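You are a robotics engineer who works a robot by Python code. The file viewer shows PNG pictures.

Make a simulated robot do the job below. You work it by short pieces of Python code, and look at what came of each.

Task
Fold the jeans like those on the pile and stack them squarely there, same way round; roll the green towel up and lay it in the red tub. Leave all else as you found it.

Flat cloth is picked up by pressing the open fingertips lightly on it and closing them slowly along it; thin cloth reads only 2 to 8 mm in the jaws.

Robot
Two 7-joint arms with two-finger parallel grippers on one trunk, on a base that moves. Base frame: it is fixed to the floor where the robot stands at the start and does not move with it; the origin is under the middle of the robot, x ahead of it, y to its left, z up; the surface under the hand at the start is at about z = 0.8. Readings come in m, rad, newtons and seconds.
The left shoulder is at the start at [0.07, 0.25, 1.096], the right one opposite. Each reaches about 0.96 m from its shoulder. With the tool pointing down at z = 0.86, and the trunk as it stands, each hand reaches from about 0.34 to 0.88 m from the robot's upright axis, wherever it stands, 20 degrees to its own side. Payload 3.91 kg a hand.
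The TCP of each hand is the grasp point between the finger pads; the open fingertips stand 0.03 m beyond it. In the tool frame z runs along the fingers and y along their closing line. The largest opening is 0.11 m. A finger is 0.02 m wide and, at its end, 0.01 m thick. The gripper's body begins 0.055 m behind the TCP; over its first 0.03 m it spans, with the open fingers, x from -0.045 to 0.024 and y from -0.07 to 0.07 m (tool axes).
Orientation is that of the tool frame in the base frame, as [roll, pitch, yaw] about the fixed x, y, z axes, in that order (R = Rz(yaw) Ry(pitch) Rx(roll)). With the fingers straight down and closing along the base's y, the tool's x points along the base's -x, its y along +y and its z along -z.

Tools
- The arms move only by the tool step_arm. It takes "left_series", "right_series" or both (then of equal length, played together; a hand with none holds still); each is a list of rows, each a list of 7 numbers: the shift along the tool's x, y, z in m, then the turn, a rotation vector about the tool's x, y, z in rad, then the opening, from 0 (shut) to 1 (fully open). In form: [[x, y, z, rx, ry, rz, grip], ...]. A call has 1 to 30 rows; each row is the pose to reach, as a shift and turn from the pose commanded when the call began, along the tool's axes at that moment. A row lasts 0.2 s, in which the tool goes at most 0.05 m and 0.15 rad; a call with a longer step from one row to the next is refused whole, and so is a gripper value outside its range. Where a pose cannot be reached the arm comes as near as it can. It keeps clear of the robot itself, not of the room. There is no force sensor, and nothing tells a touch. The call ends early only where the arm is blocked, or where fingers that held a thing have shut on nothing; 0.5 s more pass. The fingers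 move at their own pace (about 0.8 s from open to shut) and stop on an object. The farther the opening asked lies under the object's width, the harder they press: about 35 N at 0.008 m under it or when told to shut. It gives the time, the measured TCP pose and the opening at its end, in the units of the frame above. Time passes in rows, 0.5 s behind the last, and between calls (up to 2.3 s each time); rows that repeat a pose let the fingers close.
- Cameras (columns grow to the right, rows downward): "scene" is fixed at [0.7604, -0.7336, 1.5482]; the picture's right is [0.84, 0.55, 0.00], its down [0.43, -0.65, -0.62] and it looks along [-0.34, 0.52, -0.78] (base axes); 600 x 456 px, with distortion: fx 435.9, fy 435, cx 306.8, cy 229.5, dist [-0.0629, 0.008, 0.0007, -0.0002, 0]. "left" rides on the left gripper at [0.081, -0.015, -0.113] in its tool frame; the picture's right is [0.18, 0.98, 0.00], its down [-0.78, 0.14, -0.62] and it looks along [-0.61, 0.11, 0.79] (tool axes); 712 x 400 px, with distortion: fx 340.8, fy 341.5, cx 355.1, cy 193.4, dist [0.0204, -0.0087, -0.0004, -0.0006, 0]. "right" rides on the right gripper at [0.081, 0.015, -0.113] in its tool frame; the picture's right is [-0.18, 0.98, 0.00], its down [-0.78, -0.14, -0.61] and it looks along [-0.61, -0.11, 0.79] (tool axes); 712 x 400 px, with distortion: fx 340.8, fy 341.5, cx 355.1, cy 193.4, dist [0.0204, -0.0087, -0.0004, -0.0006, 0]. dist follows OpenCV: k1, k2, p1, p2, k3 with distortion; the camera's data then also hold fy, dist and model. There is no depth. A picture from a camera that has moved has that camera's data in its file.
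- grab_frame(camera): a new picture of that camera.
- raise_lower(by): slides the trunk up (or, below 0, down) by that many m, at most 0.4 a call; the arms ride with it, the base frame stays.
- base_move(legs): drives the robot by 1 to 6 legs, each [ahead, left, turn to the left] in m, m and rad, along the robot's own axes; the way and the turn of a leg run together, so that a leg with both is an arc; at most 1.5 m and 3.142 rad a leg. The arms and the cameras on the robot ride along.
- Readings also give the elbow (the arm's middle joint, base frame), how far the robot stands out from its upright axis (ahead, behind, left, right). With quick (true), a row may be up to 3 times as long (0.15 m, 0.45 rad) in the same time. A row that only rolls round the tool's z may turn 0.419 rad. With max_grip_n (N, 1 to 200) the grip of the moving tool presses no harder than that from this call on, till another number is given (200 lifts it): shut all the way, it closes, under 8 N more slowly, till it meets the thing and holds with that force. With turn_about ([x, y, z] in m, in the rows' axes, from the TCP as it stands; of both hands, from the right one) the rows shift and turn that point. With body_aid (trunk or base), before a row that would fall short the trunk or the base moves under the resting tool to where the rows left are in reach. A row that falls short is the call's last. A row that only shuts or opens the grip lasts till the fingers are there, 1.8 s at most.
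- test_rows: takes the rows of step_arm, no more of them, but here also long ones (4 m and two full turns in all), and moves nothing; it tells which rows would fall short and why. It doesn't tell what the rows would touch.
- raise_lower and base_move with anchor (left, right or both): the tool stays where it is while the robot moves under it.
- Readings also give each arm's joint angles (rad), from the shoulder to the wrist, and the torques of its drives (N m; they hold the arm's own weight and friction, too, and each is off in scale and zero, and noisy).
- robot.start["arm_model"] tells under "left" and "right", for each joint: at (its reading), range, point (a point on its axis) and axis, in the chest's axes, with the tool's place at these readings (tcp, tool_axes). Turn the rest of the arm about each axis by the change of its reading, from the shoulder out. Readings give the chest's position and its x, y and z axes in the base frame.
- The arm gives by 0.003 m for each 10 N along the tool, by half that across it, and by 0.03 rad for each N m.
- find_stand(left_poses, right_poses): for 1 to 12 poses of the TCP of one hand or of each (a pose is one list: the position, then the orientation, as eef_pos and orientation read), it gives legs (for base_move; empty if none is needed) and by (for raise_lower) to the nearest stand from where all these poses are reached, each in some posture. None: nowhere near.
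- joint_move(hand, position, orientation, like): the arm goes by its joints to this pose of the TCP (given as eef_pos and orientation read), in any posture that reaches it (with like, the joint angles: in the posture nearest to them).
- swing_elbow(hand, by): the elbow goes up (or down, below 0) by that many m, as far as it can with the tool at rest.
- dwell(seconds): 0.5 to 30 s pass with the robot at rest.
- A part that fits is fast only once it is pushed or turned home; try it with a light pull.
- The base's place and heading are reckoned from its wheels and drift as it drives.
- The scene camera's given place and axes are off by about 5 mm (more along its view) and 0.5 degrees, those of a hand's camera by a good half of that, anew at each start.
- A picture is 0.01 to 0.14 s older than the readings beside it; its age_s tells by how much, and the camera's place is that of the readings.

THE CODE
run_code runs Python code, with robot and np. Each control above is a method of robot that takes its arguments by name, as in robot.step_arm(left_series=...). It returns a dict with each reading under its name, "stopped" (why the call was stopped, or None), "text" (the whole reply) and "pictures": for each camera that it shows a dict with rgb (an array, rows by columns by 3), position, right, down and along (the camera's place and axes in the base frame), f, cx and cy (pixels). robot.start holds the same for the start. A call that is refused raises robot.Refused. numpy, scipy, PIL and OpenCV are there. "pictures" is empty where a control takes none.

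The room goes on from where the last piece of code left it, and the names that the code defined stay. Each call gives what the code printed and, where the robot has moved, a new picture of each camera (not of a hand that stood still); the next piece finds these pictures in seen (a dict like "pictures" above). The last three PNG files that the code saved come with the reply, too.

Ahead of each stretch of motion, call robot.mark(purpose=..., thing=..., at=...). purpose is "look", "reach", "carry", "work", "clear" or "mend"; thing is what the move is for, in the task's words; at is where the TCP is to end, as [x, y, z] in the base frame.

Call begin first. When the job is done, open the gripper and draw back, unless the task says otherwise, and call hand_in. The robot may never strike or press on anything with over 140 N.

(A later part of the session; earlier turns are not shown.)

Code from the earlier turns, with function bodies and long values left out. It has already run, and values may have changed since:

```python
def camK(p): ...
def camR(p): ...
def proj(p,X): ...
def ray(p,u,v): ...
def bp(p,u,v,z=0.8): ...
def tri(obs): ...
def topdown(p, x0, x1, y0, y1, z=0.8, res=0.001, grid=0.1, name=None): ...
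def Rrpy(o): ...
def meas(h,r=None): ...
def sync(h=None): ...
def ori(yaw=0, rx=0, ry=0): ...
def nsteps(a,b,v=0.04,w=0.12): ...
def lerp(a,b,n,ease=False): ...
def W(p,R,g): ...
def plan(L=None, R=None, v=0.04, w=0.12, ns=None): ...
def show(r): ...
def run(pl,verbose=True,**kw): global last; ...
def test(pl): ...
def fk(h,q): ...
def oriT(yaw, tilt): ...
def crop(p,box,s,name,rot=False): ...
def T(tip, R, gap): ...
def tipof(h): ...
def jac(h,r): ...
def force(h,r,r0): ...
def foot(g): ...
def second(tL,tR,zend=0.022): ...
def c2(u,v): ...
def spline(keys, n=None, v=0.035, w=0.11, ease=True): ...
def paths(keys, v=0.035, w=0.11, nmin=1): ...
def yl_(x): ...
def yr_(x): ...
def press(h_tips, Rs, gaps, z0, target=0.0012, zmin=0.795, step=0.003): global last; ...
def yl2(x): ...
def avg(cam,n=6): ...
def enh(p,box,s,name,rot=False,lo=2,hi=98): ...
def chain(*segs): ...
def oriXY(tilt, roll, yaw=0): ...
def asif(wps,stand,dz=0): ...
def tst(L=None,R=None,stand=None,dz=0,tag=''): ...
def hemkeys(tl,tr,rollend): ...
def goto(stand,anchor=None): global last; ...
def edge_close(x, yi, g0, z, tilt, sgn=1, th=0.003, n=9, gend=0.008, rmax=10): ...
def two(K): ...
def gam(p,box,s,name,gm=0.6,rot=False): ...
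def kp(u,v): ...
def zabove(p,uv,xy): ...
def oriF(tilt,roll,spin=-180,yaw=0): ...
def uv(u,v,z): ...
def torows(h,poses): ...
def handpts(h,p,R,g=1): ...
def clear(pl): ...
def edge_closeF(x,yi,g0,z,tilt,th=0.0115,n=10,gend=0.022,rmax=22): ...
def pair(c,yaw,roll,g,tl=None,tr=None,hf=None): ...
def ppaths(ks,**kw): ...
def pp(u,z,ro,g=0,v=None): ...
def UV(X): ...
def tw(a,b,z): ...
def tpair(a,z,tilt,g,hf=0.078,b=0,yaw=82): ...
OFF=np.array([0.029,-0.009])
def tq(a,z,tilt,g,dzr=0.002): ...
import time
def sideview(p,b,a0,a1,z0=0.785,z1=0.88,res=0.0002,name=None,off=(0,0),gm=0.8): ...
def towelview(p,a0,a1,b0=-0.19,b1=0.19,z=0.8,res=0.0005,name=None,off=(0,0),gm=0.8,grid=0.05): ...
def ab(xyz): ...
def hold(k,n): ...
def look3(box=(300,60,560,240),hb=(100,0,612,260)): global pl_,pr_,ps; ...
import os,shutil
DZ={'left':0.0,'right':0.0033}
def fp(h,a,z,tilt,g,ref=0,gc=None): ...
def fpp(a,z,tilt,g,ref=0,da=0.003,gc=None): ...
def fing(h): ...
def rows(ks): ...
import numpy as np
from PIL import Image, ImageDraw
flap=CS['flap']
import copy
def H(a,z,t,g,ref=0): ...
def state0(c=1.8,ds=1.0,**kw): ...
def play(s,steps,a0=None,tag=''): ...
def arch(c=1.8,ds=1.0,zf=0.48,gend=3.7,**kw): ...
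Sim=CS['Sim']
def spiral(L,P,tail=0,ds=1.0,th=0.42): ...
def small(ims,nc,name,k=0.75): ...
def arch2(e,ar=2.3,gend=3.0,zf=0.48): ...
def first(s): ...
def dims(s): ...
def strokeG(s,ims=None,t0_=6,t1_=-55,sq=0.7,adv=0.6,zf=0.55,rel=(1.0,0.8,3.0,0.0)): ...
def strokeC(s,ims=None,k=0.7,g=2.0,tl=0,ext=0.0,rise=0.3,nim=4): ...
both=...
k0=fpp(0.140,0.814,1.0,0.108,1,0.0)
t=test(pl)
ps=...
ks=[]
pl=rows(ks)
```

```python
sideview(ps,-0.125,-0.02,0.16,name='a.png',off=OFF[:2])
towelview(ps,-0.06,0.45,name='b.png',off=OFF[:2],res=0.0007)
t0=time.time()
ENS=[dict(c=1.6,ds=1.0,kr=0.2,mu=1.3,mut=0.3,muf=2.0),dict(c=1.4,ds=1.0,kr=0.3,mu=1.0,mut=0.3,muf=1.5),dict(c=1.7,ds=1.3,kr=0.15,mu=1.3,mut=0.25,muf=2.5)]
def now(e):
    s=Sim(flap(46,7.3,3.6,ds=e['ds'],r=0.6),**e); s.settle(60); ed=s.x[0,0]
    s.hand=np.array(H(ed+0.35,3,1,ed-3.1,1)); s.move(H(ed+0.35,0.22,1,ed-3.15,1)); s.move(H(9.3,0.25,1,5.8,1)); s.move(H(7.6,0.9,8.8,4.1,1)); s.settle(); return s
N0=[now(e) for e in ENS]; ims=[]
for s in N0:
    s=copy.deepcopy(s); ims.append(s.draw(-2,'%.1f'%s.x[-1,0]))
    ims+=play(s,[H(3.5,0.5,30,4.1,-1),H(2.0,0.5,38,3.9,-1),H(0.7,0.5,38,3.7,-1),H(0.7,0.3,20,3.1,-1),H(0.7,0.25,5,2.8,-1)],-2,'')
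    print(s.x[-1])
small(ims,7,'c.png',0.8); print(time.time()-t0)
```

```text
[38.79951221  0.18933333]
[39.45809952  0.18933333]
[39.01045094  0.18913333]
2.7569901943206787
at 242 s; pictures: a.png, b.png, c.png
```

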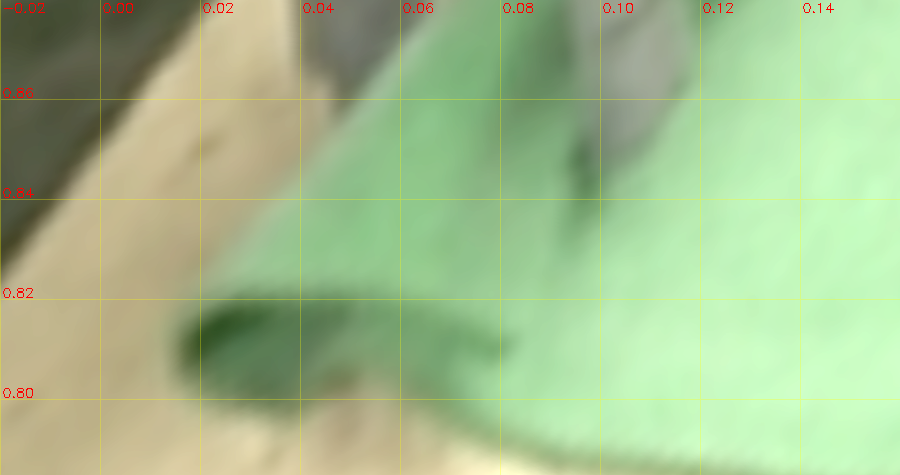

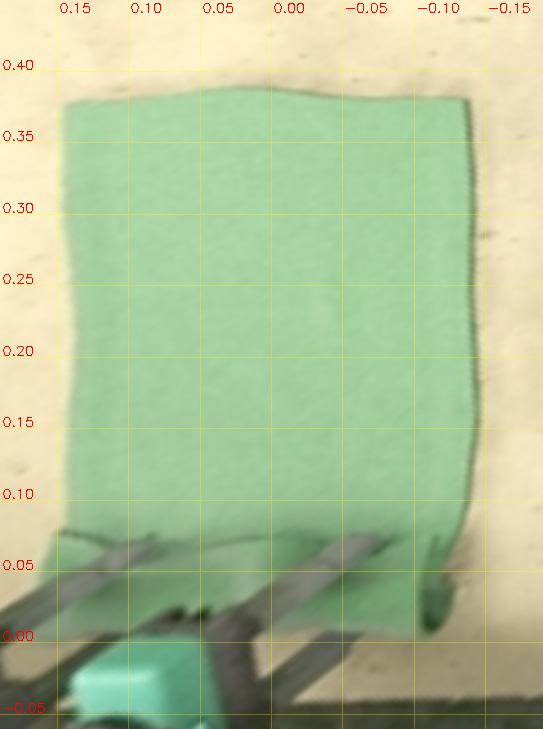

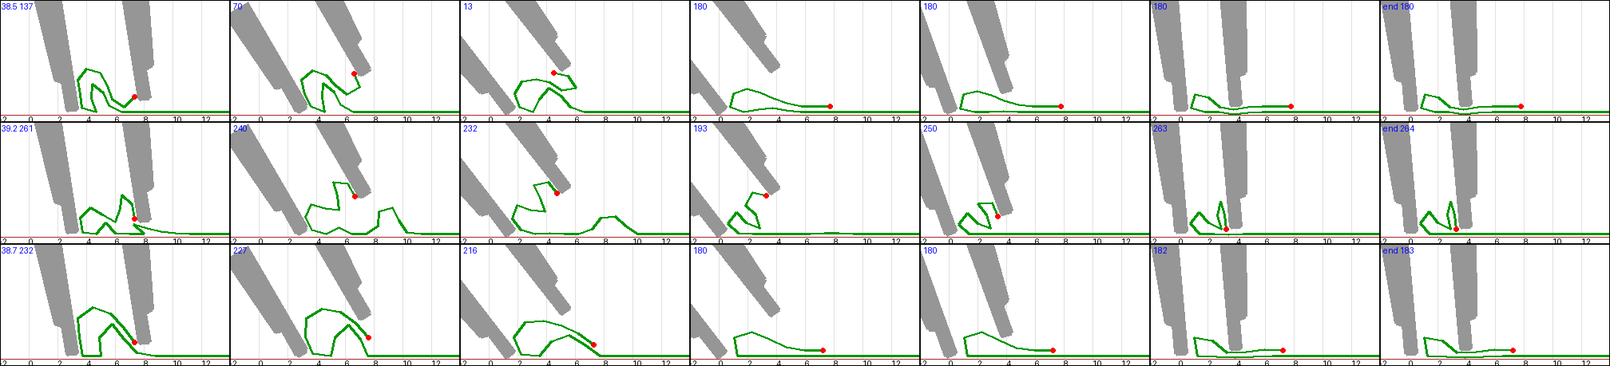

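```python
DZ['right']=0.0028
ks=[fpp(0.081,0.8095,5,0.07,1,0),fpp(0.090,0.822,2,0.085,1,0),fpp(0.100,0.842,0,0.05,1,0),fpp(0.112,0.838,-3,0.012,1,0),fpp(0.114,0.822,-5,0.012,1,0)]
pl=ppaths(ks,v=0.015)
clear(pl); t=test(pl)
if 'every row is in reach' in t['text']:
    robot.mark(purpose='mend',thing='green towel',at=[float(v) for v in pl['right'][-1][0]])
    r=run(pl); fing('left'); fing('right')
    ps=avg('scene',8); pl_=avg('left',4); pr_=avg('right',4)
    gam(ps,(300,60,560,240),5,'s.png',0.8)
    sideview(ps,-0.125,-0.04,0.16,name='a.png',off=OFF[:2])
    both(-0.04,0.16,0.808)
```

```text
hand clearance 0.032 at row 0
9 rows; every row is in reach
left [0.4849 0.256  0.8522] [-3.056  0.     1.431] gap 0.0121 err [ 0.0005  0.0001 -0.0002] q [1.272, 0.436, -1.871, 1.812, 1.272, -1.246, -0.112] elb [0.4971, 0.602, 1.1721]
right [0.4633 0.1064 0.8561] [ 3.059e+00  2.000e-03 -1.714e+00] gap 0.0124 err [0.0001 0.001  0.0009] q [1.147, 0.553, -1.707, 1.861, 1.19, -1.36, -0.204] elb [0.342, -0.2293, 1.139]
t 244.7 base [0.0209, 0.267, -0.143] chest [0.0262, 0.2645, 1.2858] stopped None
left rear [0.1026 0.0782 0.8228] front [0.1146 0.0782 0.8218] tilt -4.9 gap 0.0121 give [ 0.0005  0.0001 -0.0002]
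right rear [ 0.1019 -0.0729  0.8239] front [ 0.1143 -0.0729  0.8229] tilt -4.7 gap 0.0124 give [0.0001 0.001  0.0009]
at 245 s; pictures: scene, right, left, s.png, a.png, b.png
```

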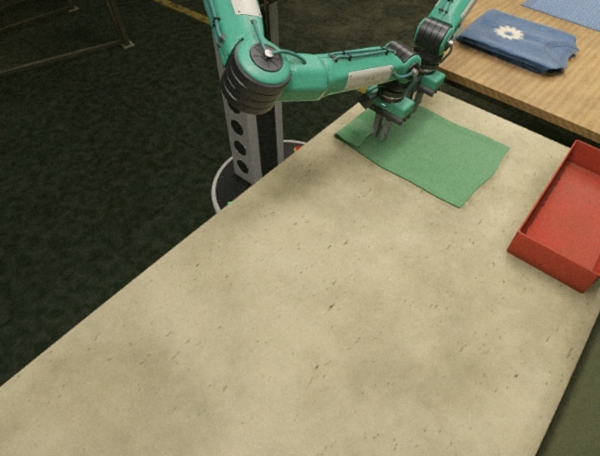

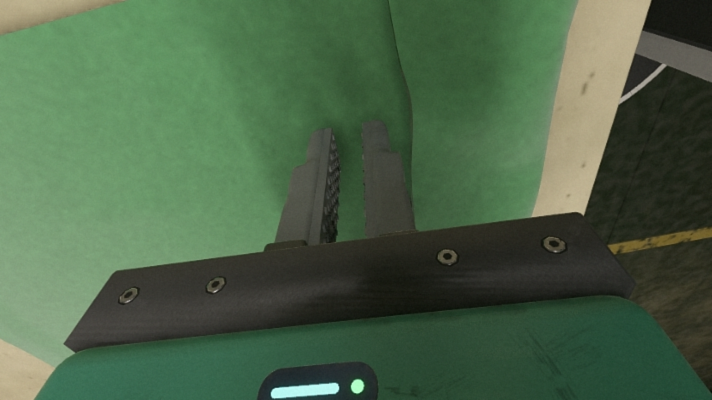

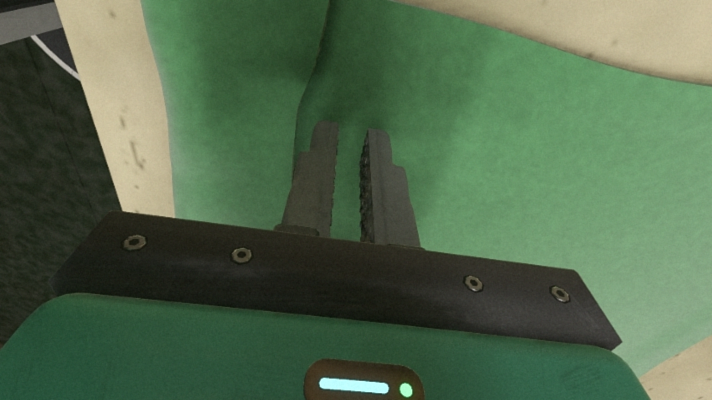

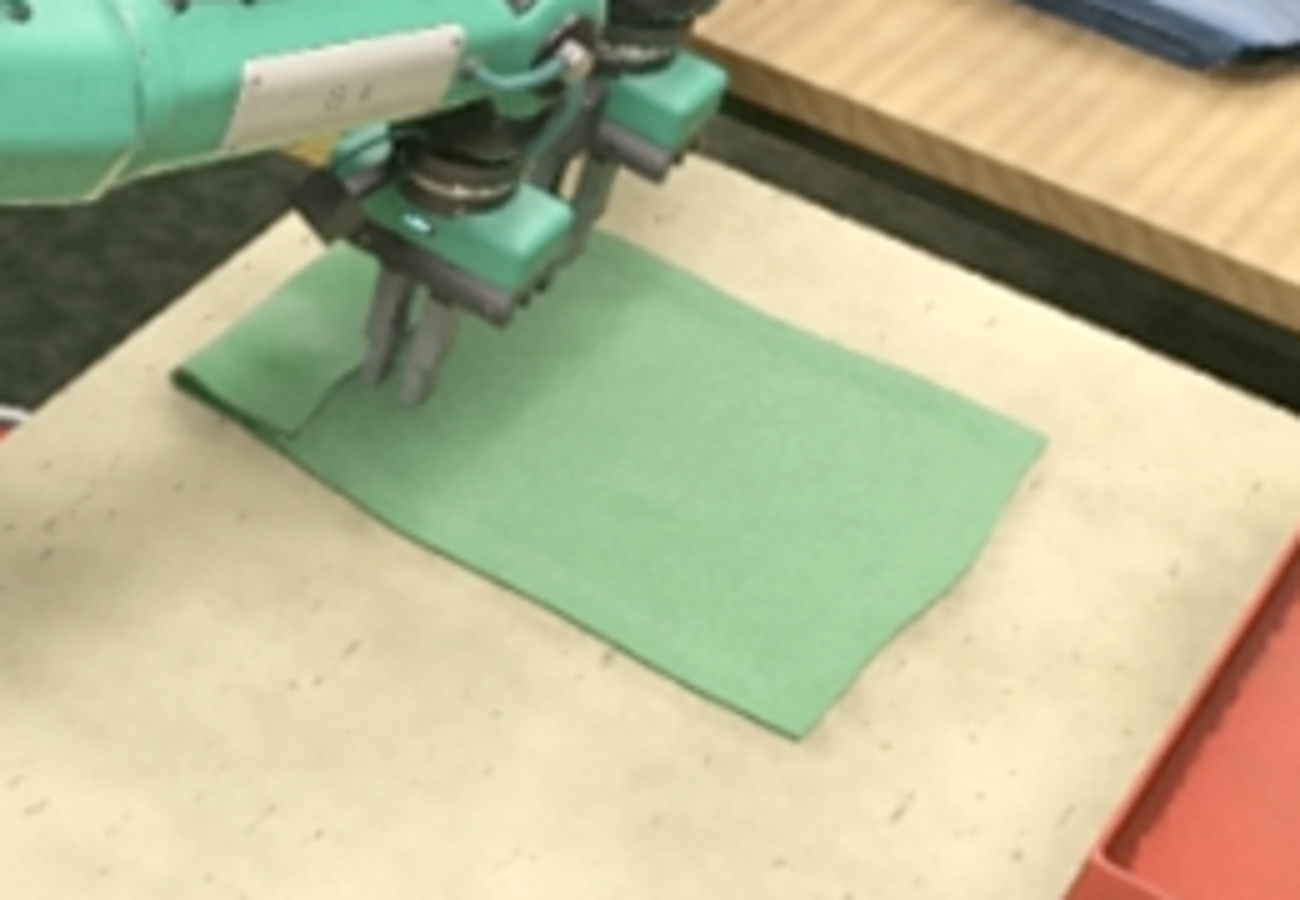

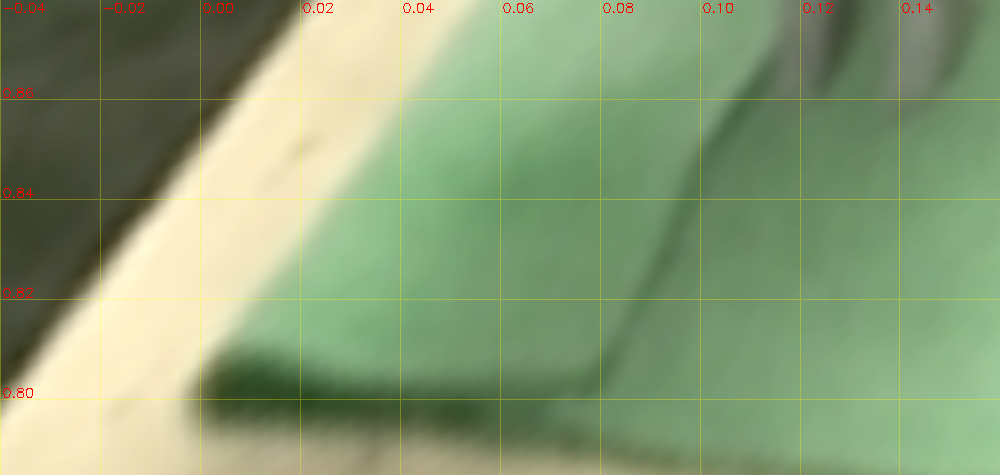

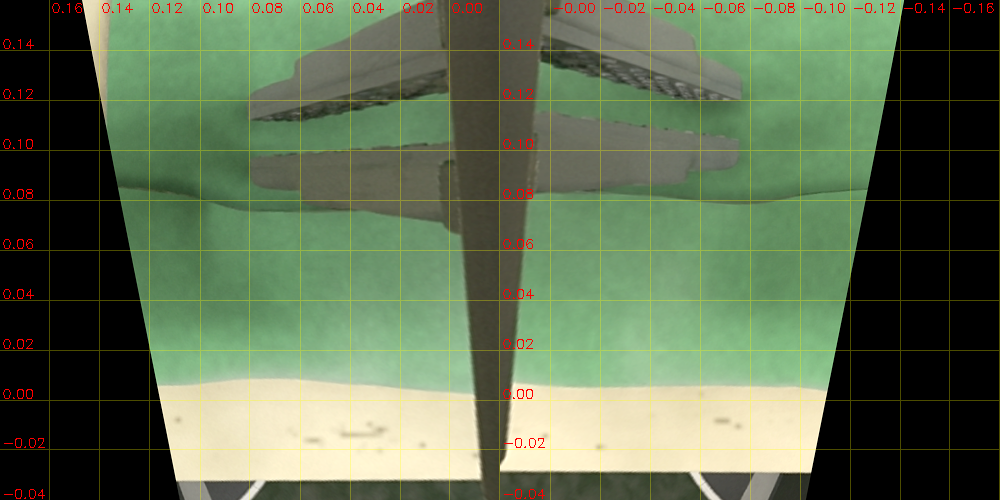

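```python
def pin(g,af=0.112,zf=0.8014,dz=0.0024):
    th=np.degrees(np.arcsin(dz/(g+0.02))); return fpp(af,zf+0.01*np.sin(np.radians(th)),-th,g,1,0.0)
pl=chain(lambda:ppaths([pin(0.013)],v=0.008),lambda:rows([pin(g) for g in np.linspace(0.013,0.069,12)[1:]]))
t=test(pl)
if 'every row is in reach' in t['text']:
    robot.mark(purpose='mend',thing='green towel',at=[float(v) for v in pl['right'][-1][0]])
    r=run(pl); fing('left'); fing('right')
    ps=avg('scene',8); pl_=avg('left',4); pr_=avg('right',4)
    gam(ps,(300,60,560,240),5,'s.png',0.8)
    sideview(ps,-0.132,-0.04,0.16,name='a.png',off=OFF[:2])
    both(-0.05,0.15,0.808)
```

```text
14 rows; every row is in reach
left [0.4536 0.2601 0.8345] [-3.126e+00  1.000e-03  1.433e+00] gap 0.0689 err [ 0.0012 -0.0003  0.0019] q [1.236, 0.44, -1.92, 1.894, 1.115, -1.225, 0.023] elb [0.4921, 0.6049, 1.1591]
right [0.4319 0.1111 0.8378] [ 3.124e+00  2.000e-03 -1.712e+00] gap 0.0691 err [0.0007 0.0012 0.0024] q [1.094, 0.567, -1.745, 1.943, 1.04, -1.34, -0.101] elb [0.3299, -0.2329, 1.124]
t 247.9 base [0.0209, 0.267, -0.143] chest [0.0256, 0.2648, 1.2869] stopped None
left rear [0.0447 0.0778 0.805 ] front [0.1136 0.0779 0.804 ] tilt -0.9 gap 0.0689 give [ 0.0012 -0.0003  0.0019]
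right rear [ 0.0438 -0.0726  0.8056] front [ 0.1129 -0.0727  0.8044] tilt -1.0 gap 0.0691 give [0.0007 0.0012 0.0024]
at 248 s; pictures: scene, right, left, s.png, a.png, b.png
```

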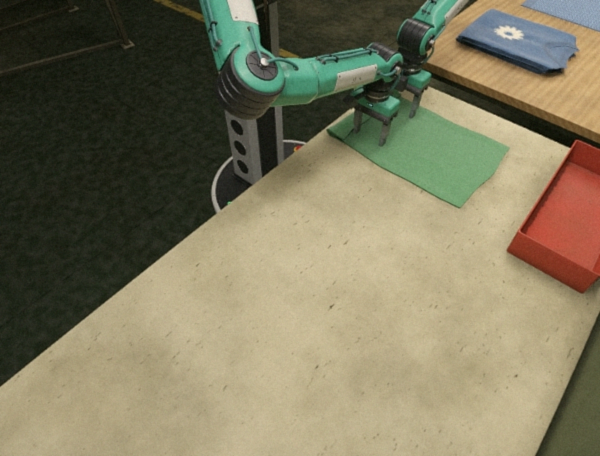

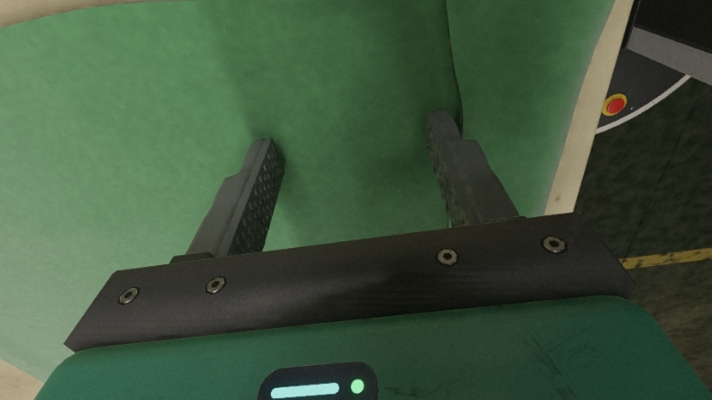

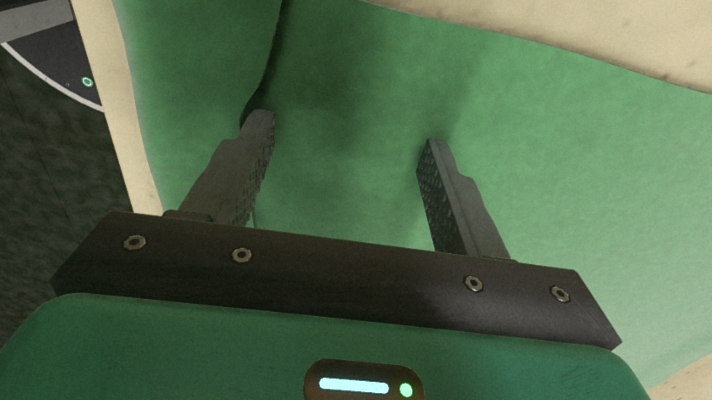

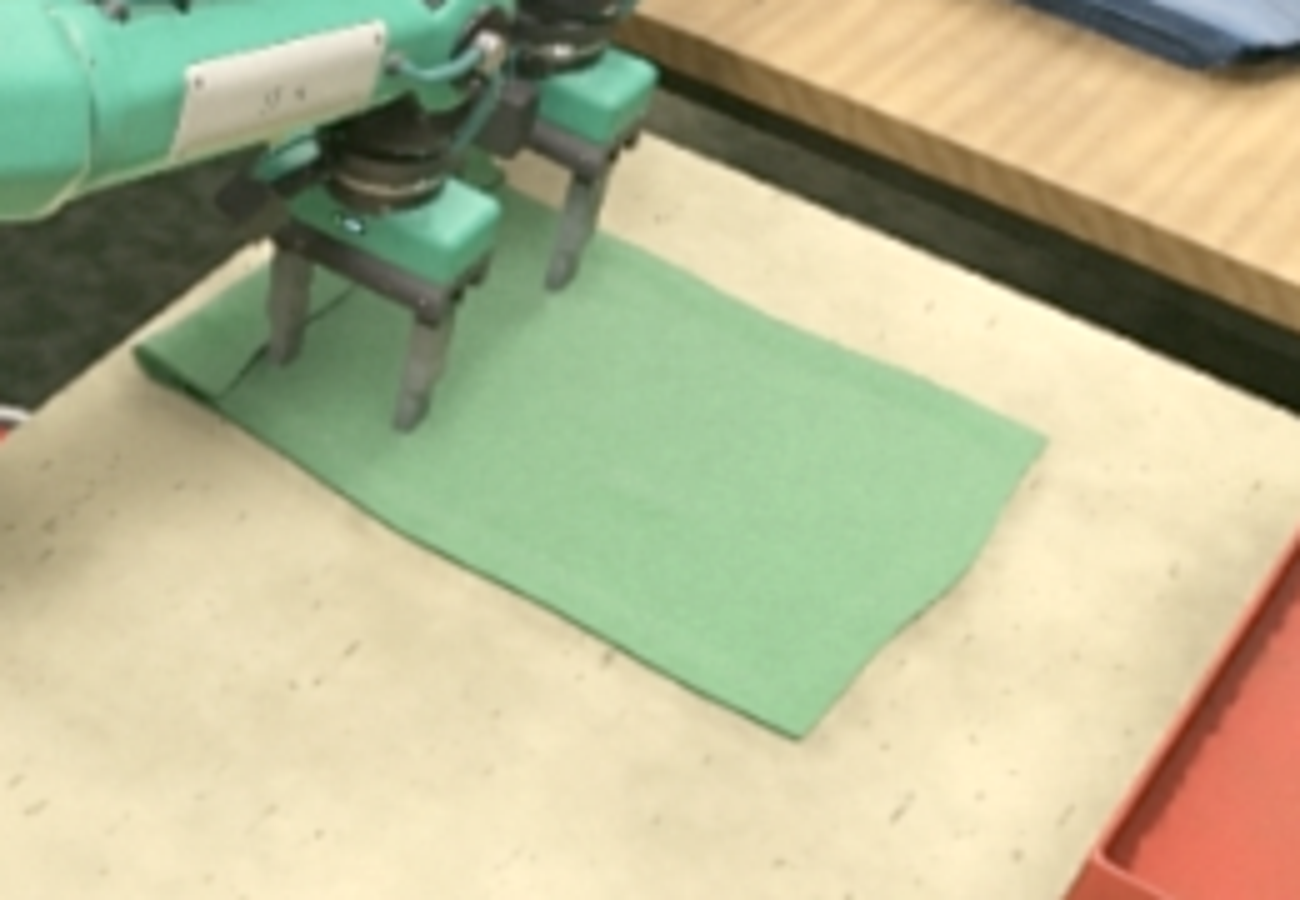

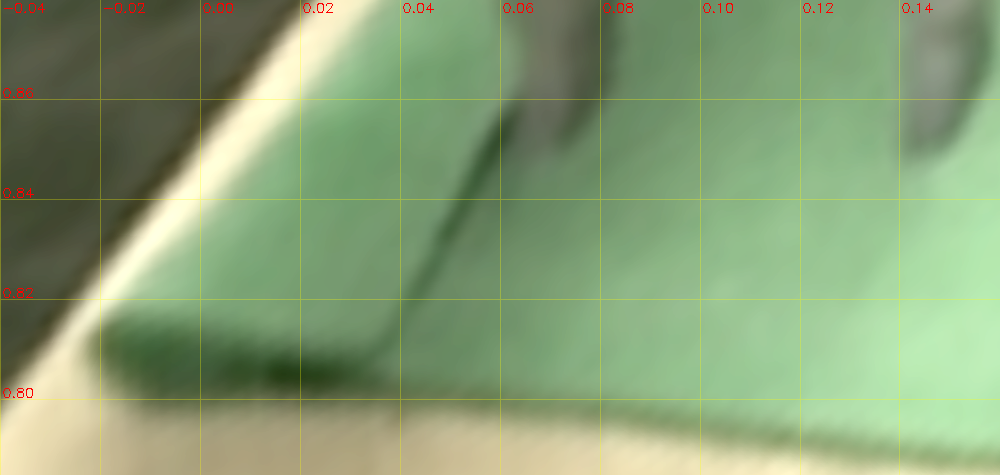

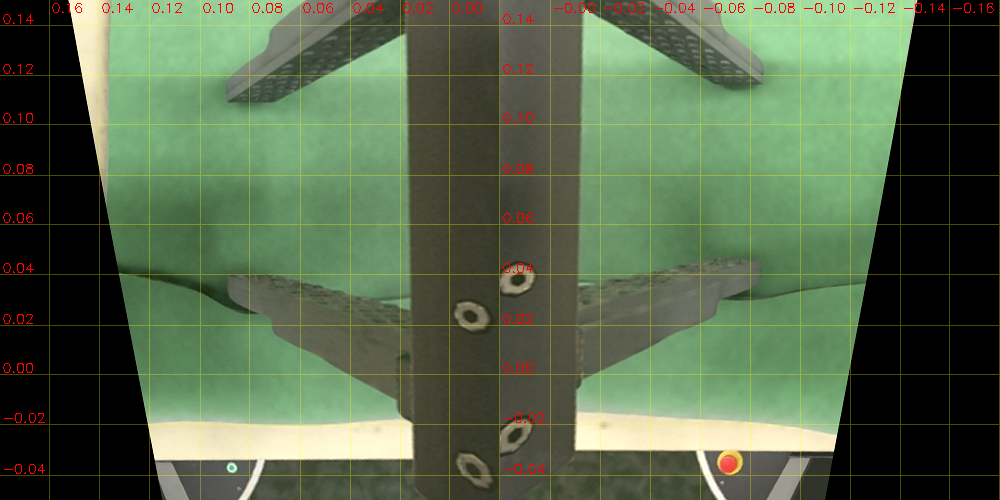

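```python
t0=time.time()
ENS=[dict(c=1.6,ds=1.0,kr=0.12,mu=1.0,mut=0.35,muf=1.6),dict(c=1.4,ds=1.0,kr=0.2,mu=0.8,mut=0.4,muf=1.3),dict(c=1.7,ds=1.3,kr=0.15,mu=1.2,mut=0.3,muf=2.0)]
def st5(e,w=5.0):
    s=Sim(flap(46,w,0,ds=e['ds'],r=0.65),**e); s.settle(60); return s
S5=[st5(e) for e in ENS]
def strokeP(s,ims=None,t0_=40,t1_=-55,dep=1.0,back=0.5):
    ar,af,h=dims(s); w=af-ar; a0=ar-3; nl=int(round(abs(s.turn())/180))+1
    th=np.radians(t0_); zr=0.1+np.sin(th)*0.95
    g0=(h+0.6-zr)/np.sin(th)+1.0
    A=H(ar-0.4,zr,t0_,g0,-1); s.hand=np.array(A)+[-4*np.sin(th),4*np.cos(th),0,0]; s.move(A)
    gp=nl*0.40
    s.move(H(ar+dep*0.7,zr,t0_,(g0+gp)/2,-1)); s.move(H(ar+dep+0.3,zr+0.1,t0_,gp,-1))
    if ims is not None: ims.append(s.draw(a0))
    r=w-dep-0.8; piv=af-back
    s.move([piv-r*0.6,max(zr+1.2,r*0.8+0.3),5,gp]); s.move([piv+0.1*r,r+0.3,-30,gp]); s.move([piv+r*0.8,max(r*0.6+0.3,1.5+gp*0.4),t1_,gp])
    if ims is not None: ims.append(s.draw(a0))
    C=s.hand.copy(); s.move(C+[0,0.2,0,1.0]); s.move(C+[2.0,0.8,5,1.6]); 
    if ims is not None: ims.append(s.draw(a0))
    s.move(C+[4,3,15,2.5]); s.settle(30)
    if ims is not None: ims.append(s.draw(a0))
ims=[]
for s in S5:
    s=copy.deepcopy(s); o=[]
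    for k in range(4): strokeP(s,ims=ims); o.append(round(s.turn()))
    print(o,np.round(dims(s),1),s.x[-1])
small(ims,8,'a.png'); print(time.time()-t0)
```

```text
[180, 180, 180, 180] [ 4.6 10.   1.9] [44.73221343  0.18933333]
[180, 180, 180, 180] [ 4.5 11.   1.7] [43.57850755  0.18933333]
[268, 360, 360, 360] [12.4 21.2  2.2] [43.71334368  0.18913333]
5.304180383682251
at 248 s; pictures: a.png
```

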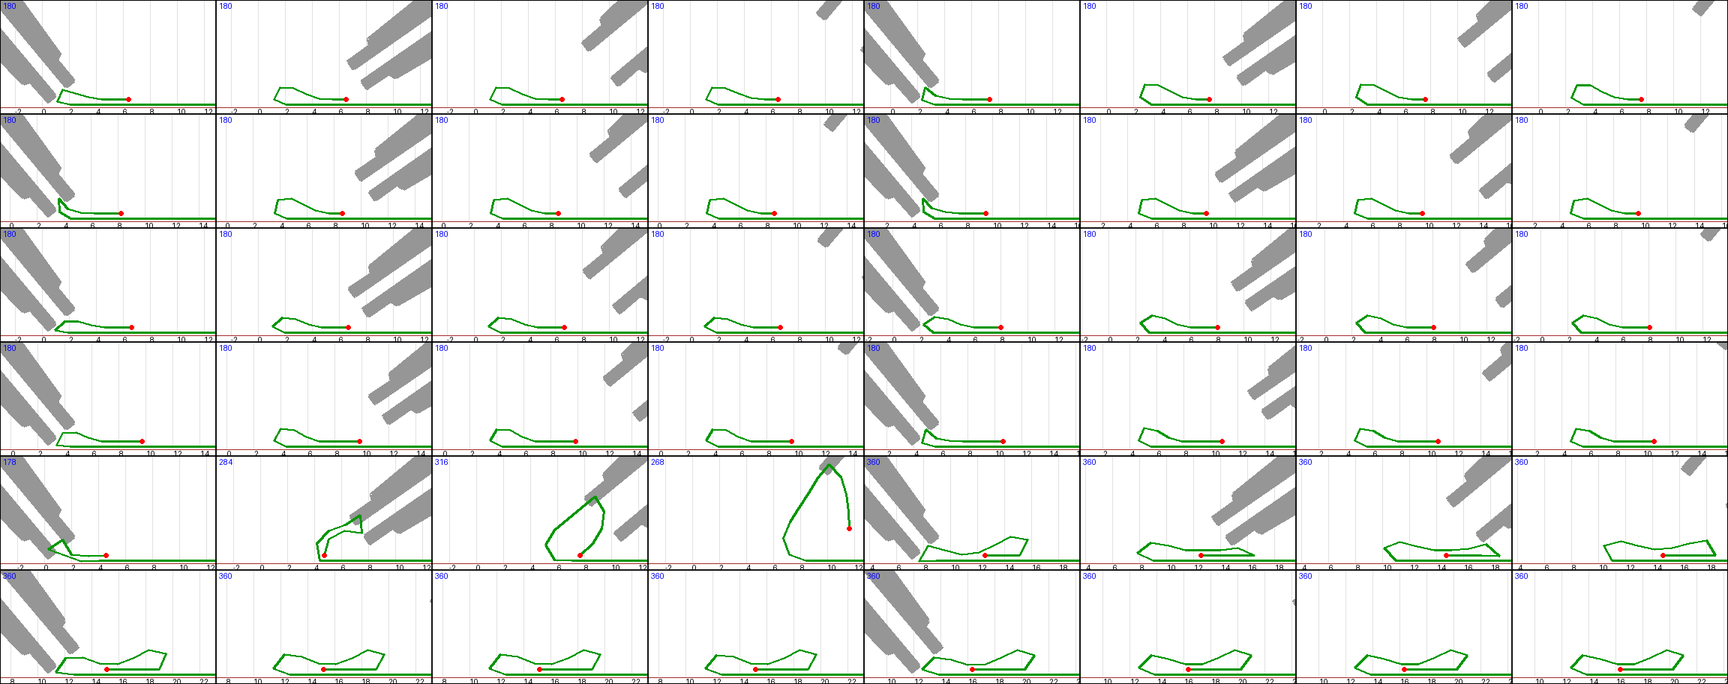

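```python
t0=time.time()
def RF(r,f):
    r=np.array(r,float); f=np.array(f,float); d=f-r; return [*((r+f)/2),np.degrees(np.arctan2(d[1],d[0])),np.linalg.norm(d)]
def keysF(ar,af,h,p):
    w=af-ar; D=(2*(w-h)+np.pi*h)/np.pi   # diameter when round
    fz=lambda t:0.5+max(0,-np.sin(np.radians(t)))*0.9
    K=[H(af+0.35,0.5,3,w+0.8,1),H(af+0.3,0.5,3,w+0.3-p['s0'],1)]
    K.append(H(af+0.3,fz(p['t1']/2),p['t1']/2,(w-p['s0']+p['g1']*D)/2,1))
    K.append(H(af+0.3+p['f1'],fz(p['t1']),p['t1'],p['g1']*D,1))
    r1=np.array(K[-1][:2])-K[-1][3]/2*np.array([np.cos(np.radians(p['t1'])),np.sin(np.radians(p['t1']))])
    r2=np.array([af+p['x2']*D,p['z2']*D]); r3=np.array([af+p['x3']*D,p['z3']*D]); g=p['g2']*D
    for r in ((r1+r2)/2+[0,0.1*D],r2,r3):
        t=max(p['t1'],-np.degrees(np.arcsin(min(0.9,max(0.0,r[1]-1.2))/g if False else min(0.9,max(0.0,r[1]-1.2)/g))))
        K.append(H(r[0],r[1],t,g,-1))
    K.append(H(r3[0]+0.5,r3[1]+3,t,g,-1)); return K
def strokeF(s,p,ims=None,err=(0,0,0)):
    ar,af,h=np.array(dims(s))+err; a0=ar-2; K=keysF(ar,af,h,p)
    s.hand=np.array(K[0])+[0,6,0,0]
    for i,k in enumerate(K):
        s.move(k)
        if ims is not None and i in(3,5,6): ims.append(s.draw(a0))
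    s.settle(30)
    if ims is not None: ims.append(s.draw(a0))
p0=dict(s0=0.6,t1=-32,g1=0.85,f1=0.0,x2=0.0,z2=0.78,x3=1.0,z3=0.58,g2=1.5)
ims=[]
for s in S5:
    s=copy.deepcopy(s); o=[]
    for k in range(4): strokeF(s,p0,ims=ims); o.append(round(s.turn()))
    print(o,np.round(dims(s),1),s.x[-1])
small(ims,8,'a.png'); print(time.time()-t0)
```

```text
[194, 194, 194, 194] [1.5 6.5 1.8] [42.02362891  0.18933333]
[180, 180, 180, 180] [3.  8.8 1.7] [43.04867687  0.18933333]
[205, 200, 201, 199] [1.6 6.8 2.1] [41.15243294  0.18913333]
6.26962423324585
at 248 s; pictures: a.png
```

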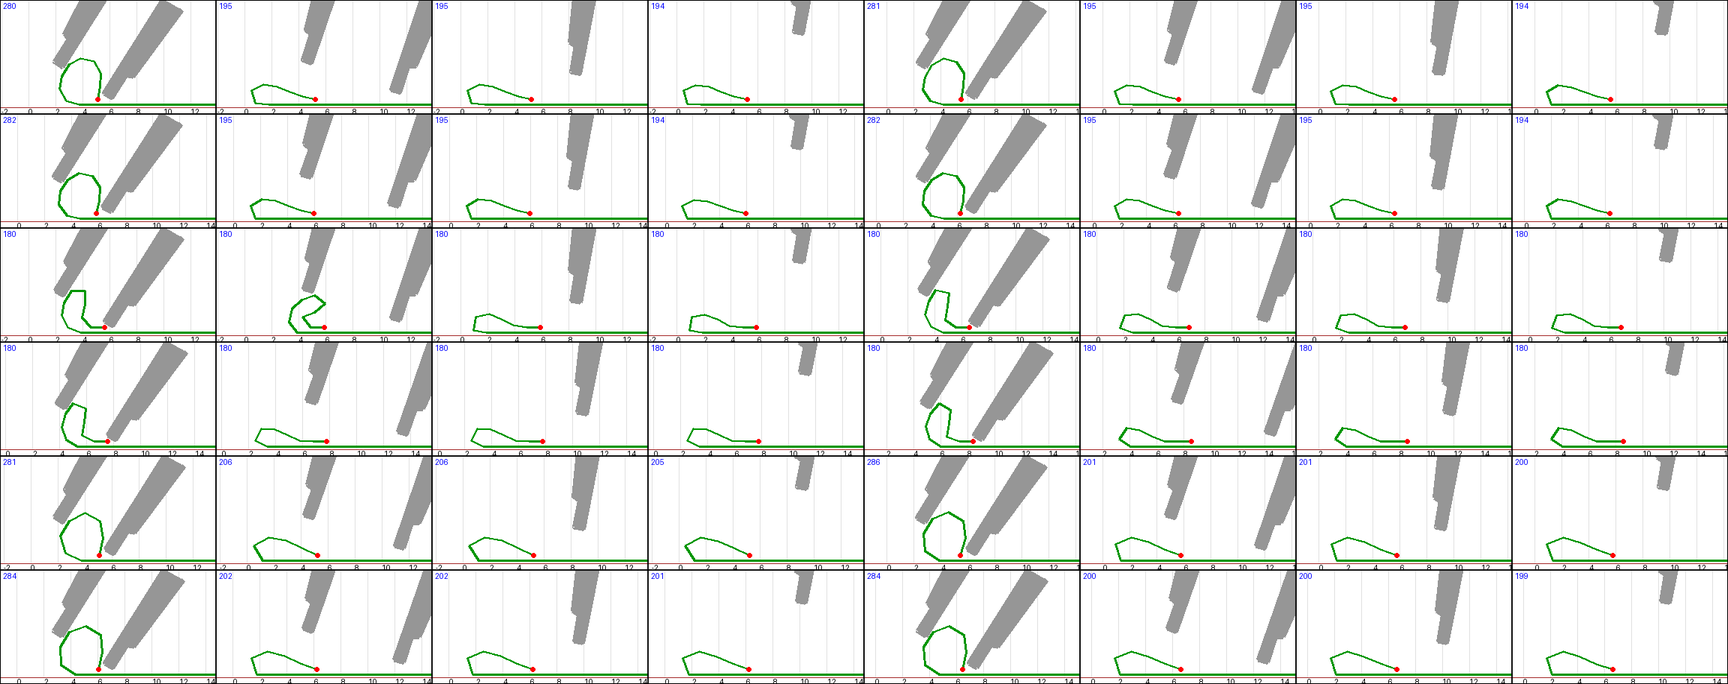

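```python
import multiprocessing as mp
def keysF(ar,af,h,p):
    x1,z1,x2,z2,f2,x3,z3,g3,x4,z4,zl=p
    w=af-ar; D=(2*(w-h)+np.pi*h)/np.pi
    def pose(r,fx,lift=0):
        f=np.array([fx,0.5+lift])
        for i in range(4):
            t=np.arctan2(f[1]-r[1],f[0]-r[0]); f[1]=0.5+lift+max(0,-np.sin(t))*0.9
        k=RF(r,f); k[2]=max(k[2],-55); k[3]=max(k[3],0.9); return H(r[0],r[1],k[2],k[3],-1)
    K=[H(af+0.35,0.5,3,w+0.8,1),H(af+0.3,0.5,3,w+0.2,1)]
    K.append(pose(np.array([af-x1*w,max(0.2,z1*D)]),af+0.3))
    K.append(pose(np.array([af-x2*D,max(0.3,z2*D)]),af+0.3+max(-0.3,f2)*D,max(0,zl)*D))
    r=np.array([af+x3*D,max(0.4*D,z3*D)]); K.append(pose(r,r[0]+max(0.4,g3)*D,0.2+max(0,zl)*D))
    r=np.array([af+x4*D,max(0.35*D,z4*D)]); K.append(pose(r,r[0]+max(1.2,g3)*D,0.4+max(0,zl)*D))
    K.append(list(np.array(K[-1])+[0.5,3,0,0])); return K
def revbend(s):
    e=np.diff(s.x,axis=0); a=np.diff(np.unwrap(np.arctan2(e[:,1],e[:,0]))); return np.degrees(np.maximum(-a,0).sum())
def ev1(args):
    s,p,err=args; s=copy.deepcopy(s); t_0=s.turn(); d0=dims(s); D0=2*(d0[1]-d0[0]-d0[2])+np.pi*d0[2]
    try: strokeF(s,p,err=err)
    except Exception as e: return -3
    d=dims(s); D1=2*(d[1]-d[0]-d[2])+np.pi*d[2]; gain=s.turn()-t_0
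    return min(gain,200)/180-0.25*max(0,D1-D0-1.2)-revbend(s)/400
def cma(f,x0,sig,iters,lam=12,seed=0,tmax=100):
    rng=np.random.default_rng(seed); x=np.array(x0,float); sig=np.array(sig,float); t0=time.time(); best=(-9,x)
    for it in range(iters):
        X=x+sig*rng.standard_normal((lam,len(x))); X[0]=x; F=np.array(f(X,rng)); o=np.argsort(-F); mu=lam//3
        wt=np.log(mu+.5)-np.log(np.arange(1,mu+1)); wt/=wt.sum(); d=X[o[:mu]]-x
        sig=np.sqrt(0.8*sig**2+0.2*(wt@(d**2))); x=x+wt@d
        print(it,'mean %.2f best %.2f med %.2f'%(F[0],F.max(),np.median(F)),end=' | ')
        if time.time()-t0>tmax: break
    return x,sig
os.environ['OMP_NUM_THREADS']='1'
def mkf(states):
    def f(X,rng):
        errs=[rng.uniform(-0.25,0.25,3) for s in states]
        return [np.mean([ev1((s,x,e)) for s,e in zip(states,errs)]) for x in X]
    return f
pA=[0.8,0.2,0.5,0.4,0.2,0.1,0.55,1.3,0.9,0.5,0.0]; sgA=[0.08,0.1,0.12,0.1,0.2,0.2,0.08,0.3,0.25,0.07,0.05]
t0=time.time(); pA,sgA=cma(mkf(S5),pA,sgA,12,tmax=100); print(np.round(pA,2),time.time()-t0)
ims=[]
for s in S5:
    s=copy.deepcopy(s); o=[]
    for k in range(4): strokeF(s,pA,ims=ims); o.append(round(s.turn()))
    print(o,np.round(dims(s),1),s.x[-1])
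small(ims,8,'a.png')
```

```text
0 mean 0.95 best 1.00 med 0.93 | 1 mean 0.98 best 1.01 med 0.98 | 2 mean 0.98 best 1.01 med 0.97 | 3 mean 1.01 best 1.03 med 1.00 | [ 0.63 -0.05  0.51  0.3   0.33 -0.13  0.42  1.76  1.32  0.45 -0.02] 123.55015993118286
[374, 520, 584, 723] [29.1 35.   2.9] [55.65794007  0.18933333]
[373, 560, 720, 736] [28.5 33.9  2.9] [54.9107273   0.18933333]
[381, 375, 536, 594] [30.9 36.1  3.1] [60.57733473  0.18913333]
at 248 s; pictures: a.png
```

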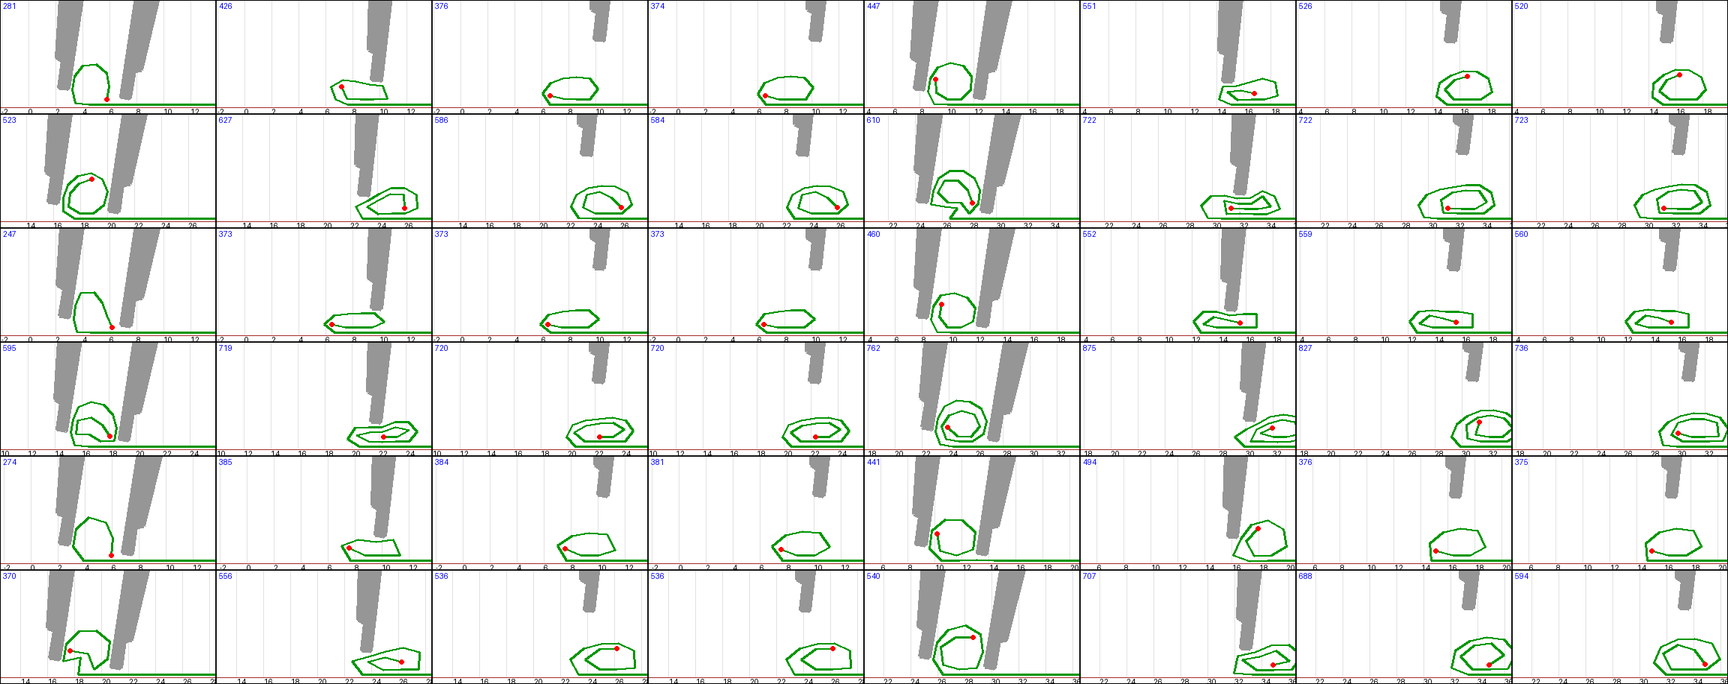

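```python
def K2R(k,da=0.0,z0=0.7995):
    return fpp(k[0]/100,z0+k[1]/100,k[2],k[3]/100,0,da)
pF=[0.7,0.1,0.5,0.33,0.25,-0.05,0.47,1.6,1.1,0.46,0]
K=keysF(-1.7,3.3,1.7,pF); print(np.round(K,2))
K[0]=H(3.8,0.47,2.5,6.4,1); K[1]=H(3.65,0.47,2.5,5.3,1)
up=[fpp(0.114,0.815,-1,0.066,1,0),fpp(0.095,0.829,0,0.064,1,0),fpp(0.05,0.829,2,0.064,1,0),fpp(0.038,0.818,2.5,0.064,1,0),K2R(K[0])]
pl=chain(lambda:ppaths(up,v=0.018),lambda:ppaths([K2R(k) for k in K[1:4]],v=0.003,w=0.04,nmin=12))
clear(pl); t=test(pl)
if 'every row is in reach' in t['text']:
    robot.mark(purpose='work',thing='green towel',at=[float(v) for v in pl['right'][-1][0]])
    r=run(pl); fing('left'); fing('right')
    look3(hb=(130,0,590,270))
```

```text
[[  0.75   0.35   3.     5.8 ]
 [  1.     0.36   3.     5.2 ]
 [  1.7    0.44   1.81   3.8 ]
 [  2.97   0.96 -10.6    3.21]
 [  6.15   1.31  -8.86   6.15]
 [ 10.52   1.38  -6.94   6.13]
 [ 11.02   4.38  -6.94   6.13]]
hand clearance 0.032 at row 19
20 rows; every row is in reach
left [0.4096 0.2662 0.8382] [-2.962e+00  2.000e-03  1.435e+00] gap 0.0306 err [-0.0001 -0.0002 -0.0004] q [1.216, 0.449, -1.906, 1.932, 1.26, -1.248, -0.002] elb [0.4889, 0.608, 1.151]
right [0.389  0.1169 0.8421] [ 2.955e+00  2.000e-03 -1.712e+00] gap 0.032 err [0.0004 0.001  0.0007] q [1.093, 0.574, -1.751, 1.977, 1.201, -1.365, -0.112] elb [0.3279, -0.2351, 1.122]
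t 253.4 base [0.0209, 0.267, -0.143] chest [0.0257, 0.2648, 1.2847] stopped None
left rear [0.0148 0.0777 0.8114] front [0.0449 0.0778 0.8059] tilt -10.3 gap 0.0306 give [-0.0001 -0.0002 -0.0004]
right rear [ 0.0143 -0.0728  0.8128] front [ 0.0457 -0.0729  0.8069] tilt -10.7 gap 0.0320 give [0.0004 0.001  0.0007]
at 254 s; pictures: scene, right, left, s.png, l.png, r.png
```

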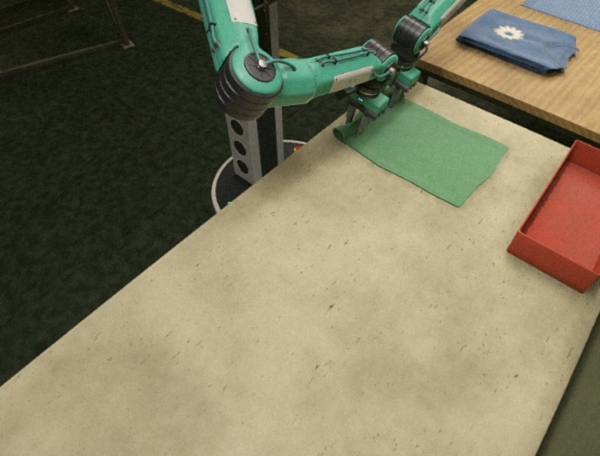

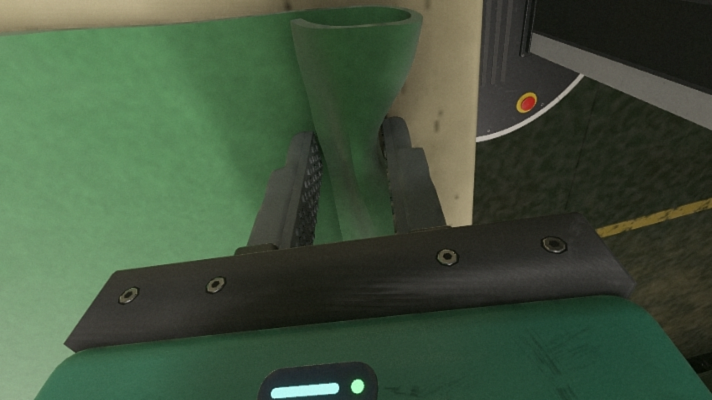

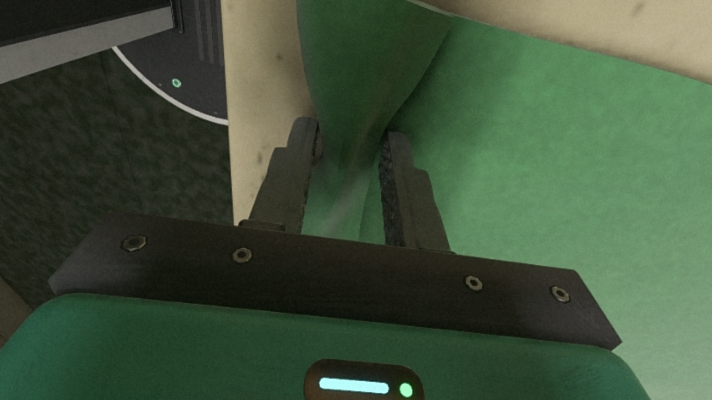

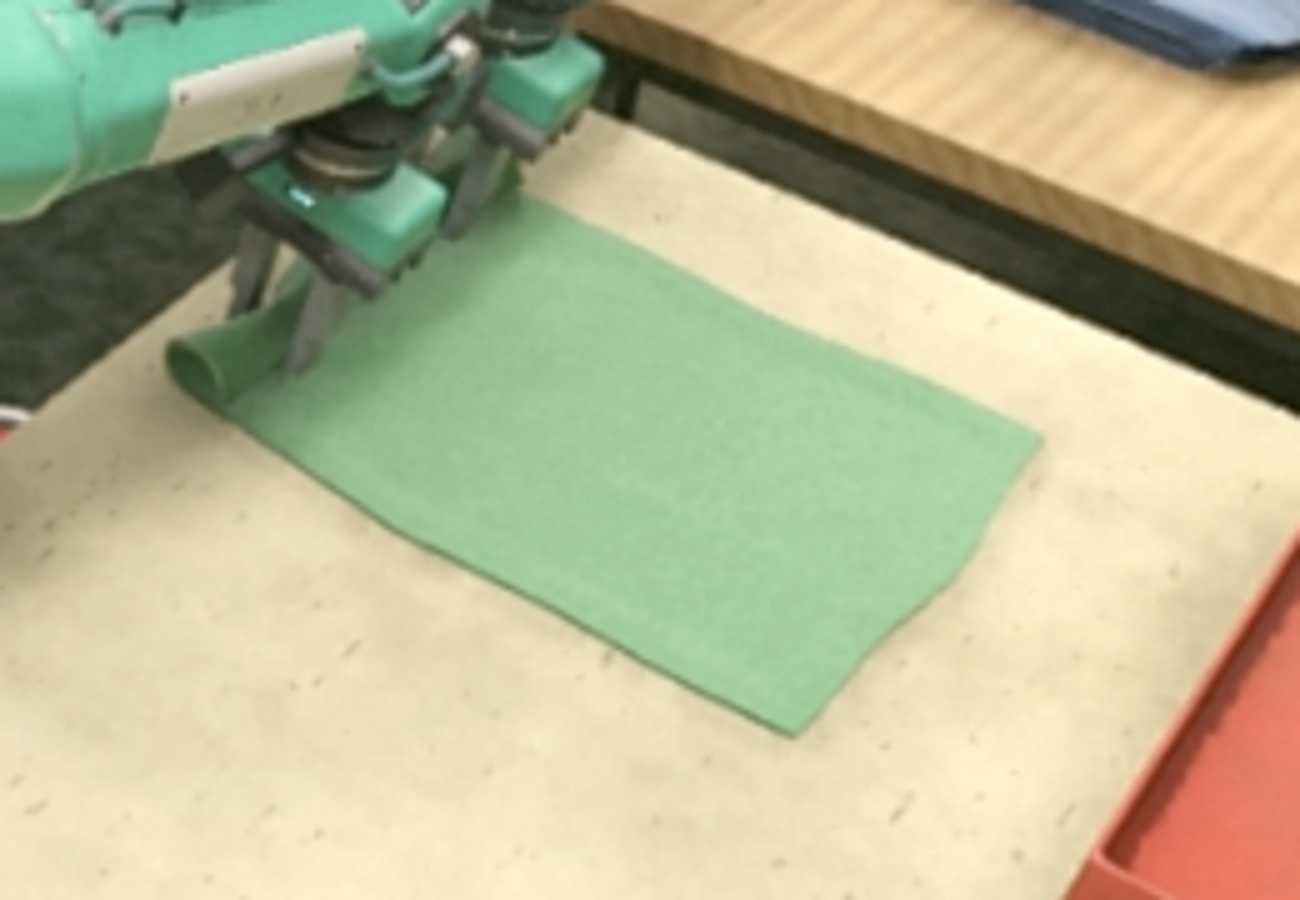

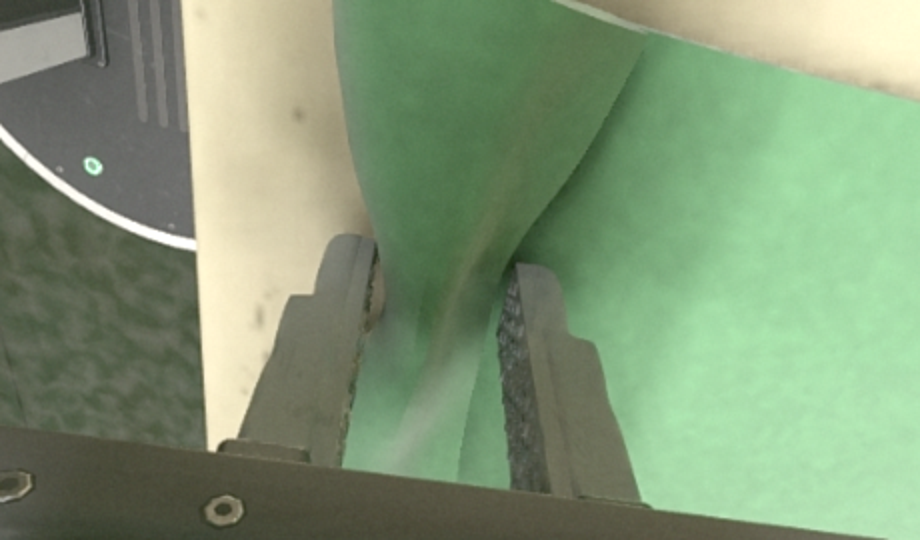

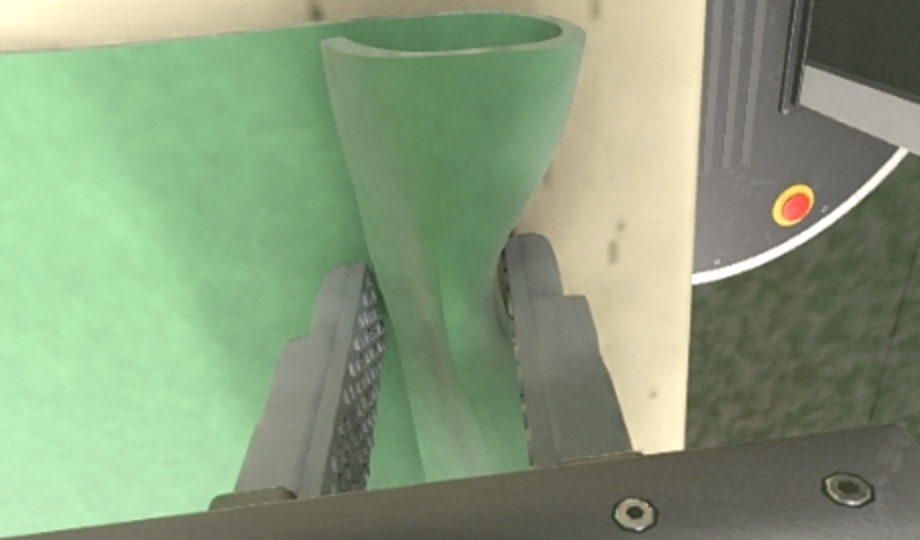

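```python
def RK(r,tilt,g): return H(r[0],r[1],tilt,g,-1)
ks=[RK((2.3,1.65),-10,4.6),RK((3.4,1.9),-9,5.6),RK((5.5,1.9),-8,6),RK((7.6,1.75),-7,6)]
pl=ppaths([K2R(k) for k in ks],v=0.007,w=0.05,nmin=12)
t=test(pl)
if 'every row is in reach' in t['text']:
    robot.mark(purpose='work',thing='green towel',at=[float(v) for v in pl['right'][-1][0]])
    r=run(pl); fing('left'); fing('right')
    look3(hb=(100,0,612,270))
```

```text
12 rows; every row is in reach
left [0.483  0.2559 0.8427] [-3.021e+00  2.000e-03  1.435e+00] gap 0.0587 err [-0.0002 -0.0002 -0.0004] q [1.26, 0.429, -1.874, 1.782, 1.304, -1.237, -0.138] elb [0.4959, 0.5999, 1.1659]
right [0.4623 0.1066 0.8463] [ 3.016  0.    -1.712] gap 0.0578 err [0.0003 0.001  0.0004] q [1.134, 0.541, -1.707, 1.822, 1.227, -1.358, -0.237] elb [0.3419, -0.2252, 1.134]
t 256.7 base [0.0209, 0.267, -0.143] chest [0.026, 0.2647, 1.285] stopped None
left rear [0.0765 0.0776 0.8164] front [0.1348 0.0778 0.8094] tilt -6.9 gap 0.0587 give [-0.0002 -0.0002 -0.0004]
right rear [ 0.0771 -0.0729  0.8174] front [ 0.1345 -0.073   0.8101] tilt -7.2 gap 0.0578 give [0.0003 0.001  0.0004]
at 257 s; pictures: scene, right, left, s.png, l.png, r.png
```

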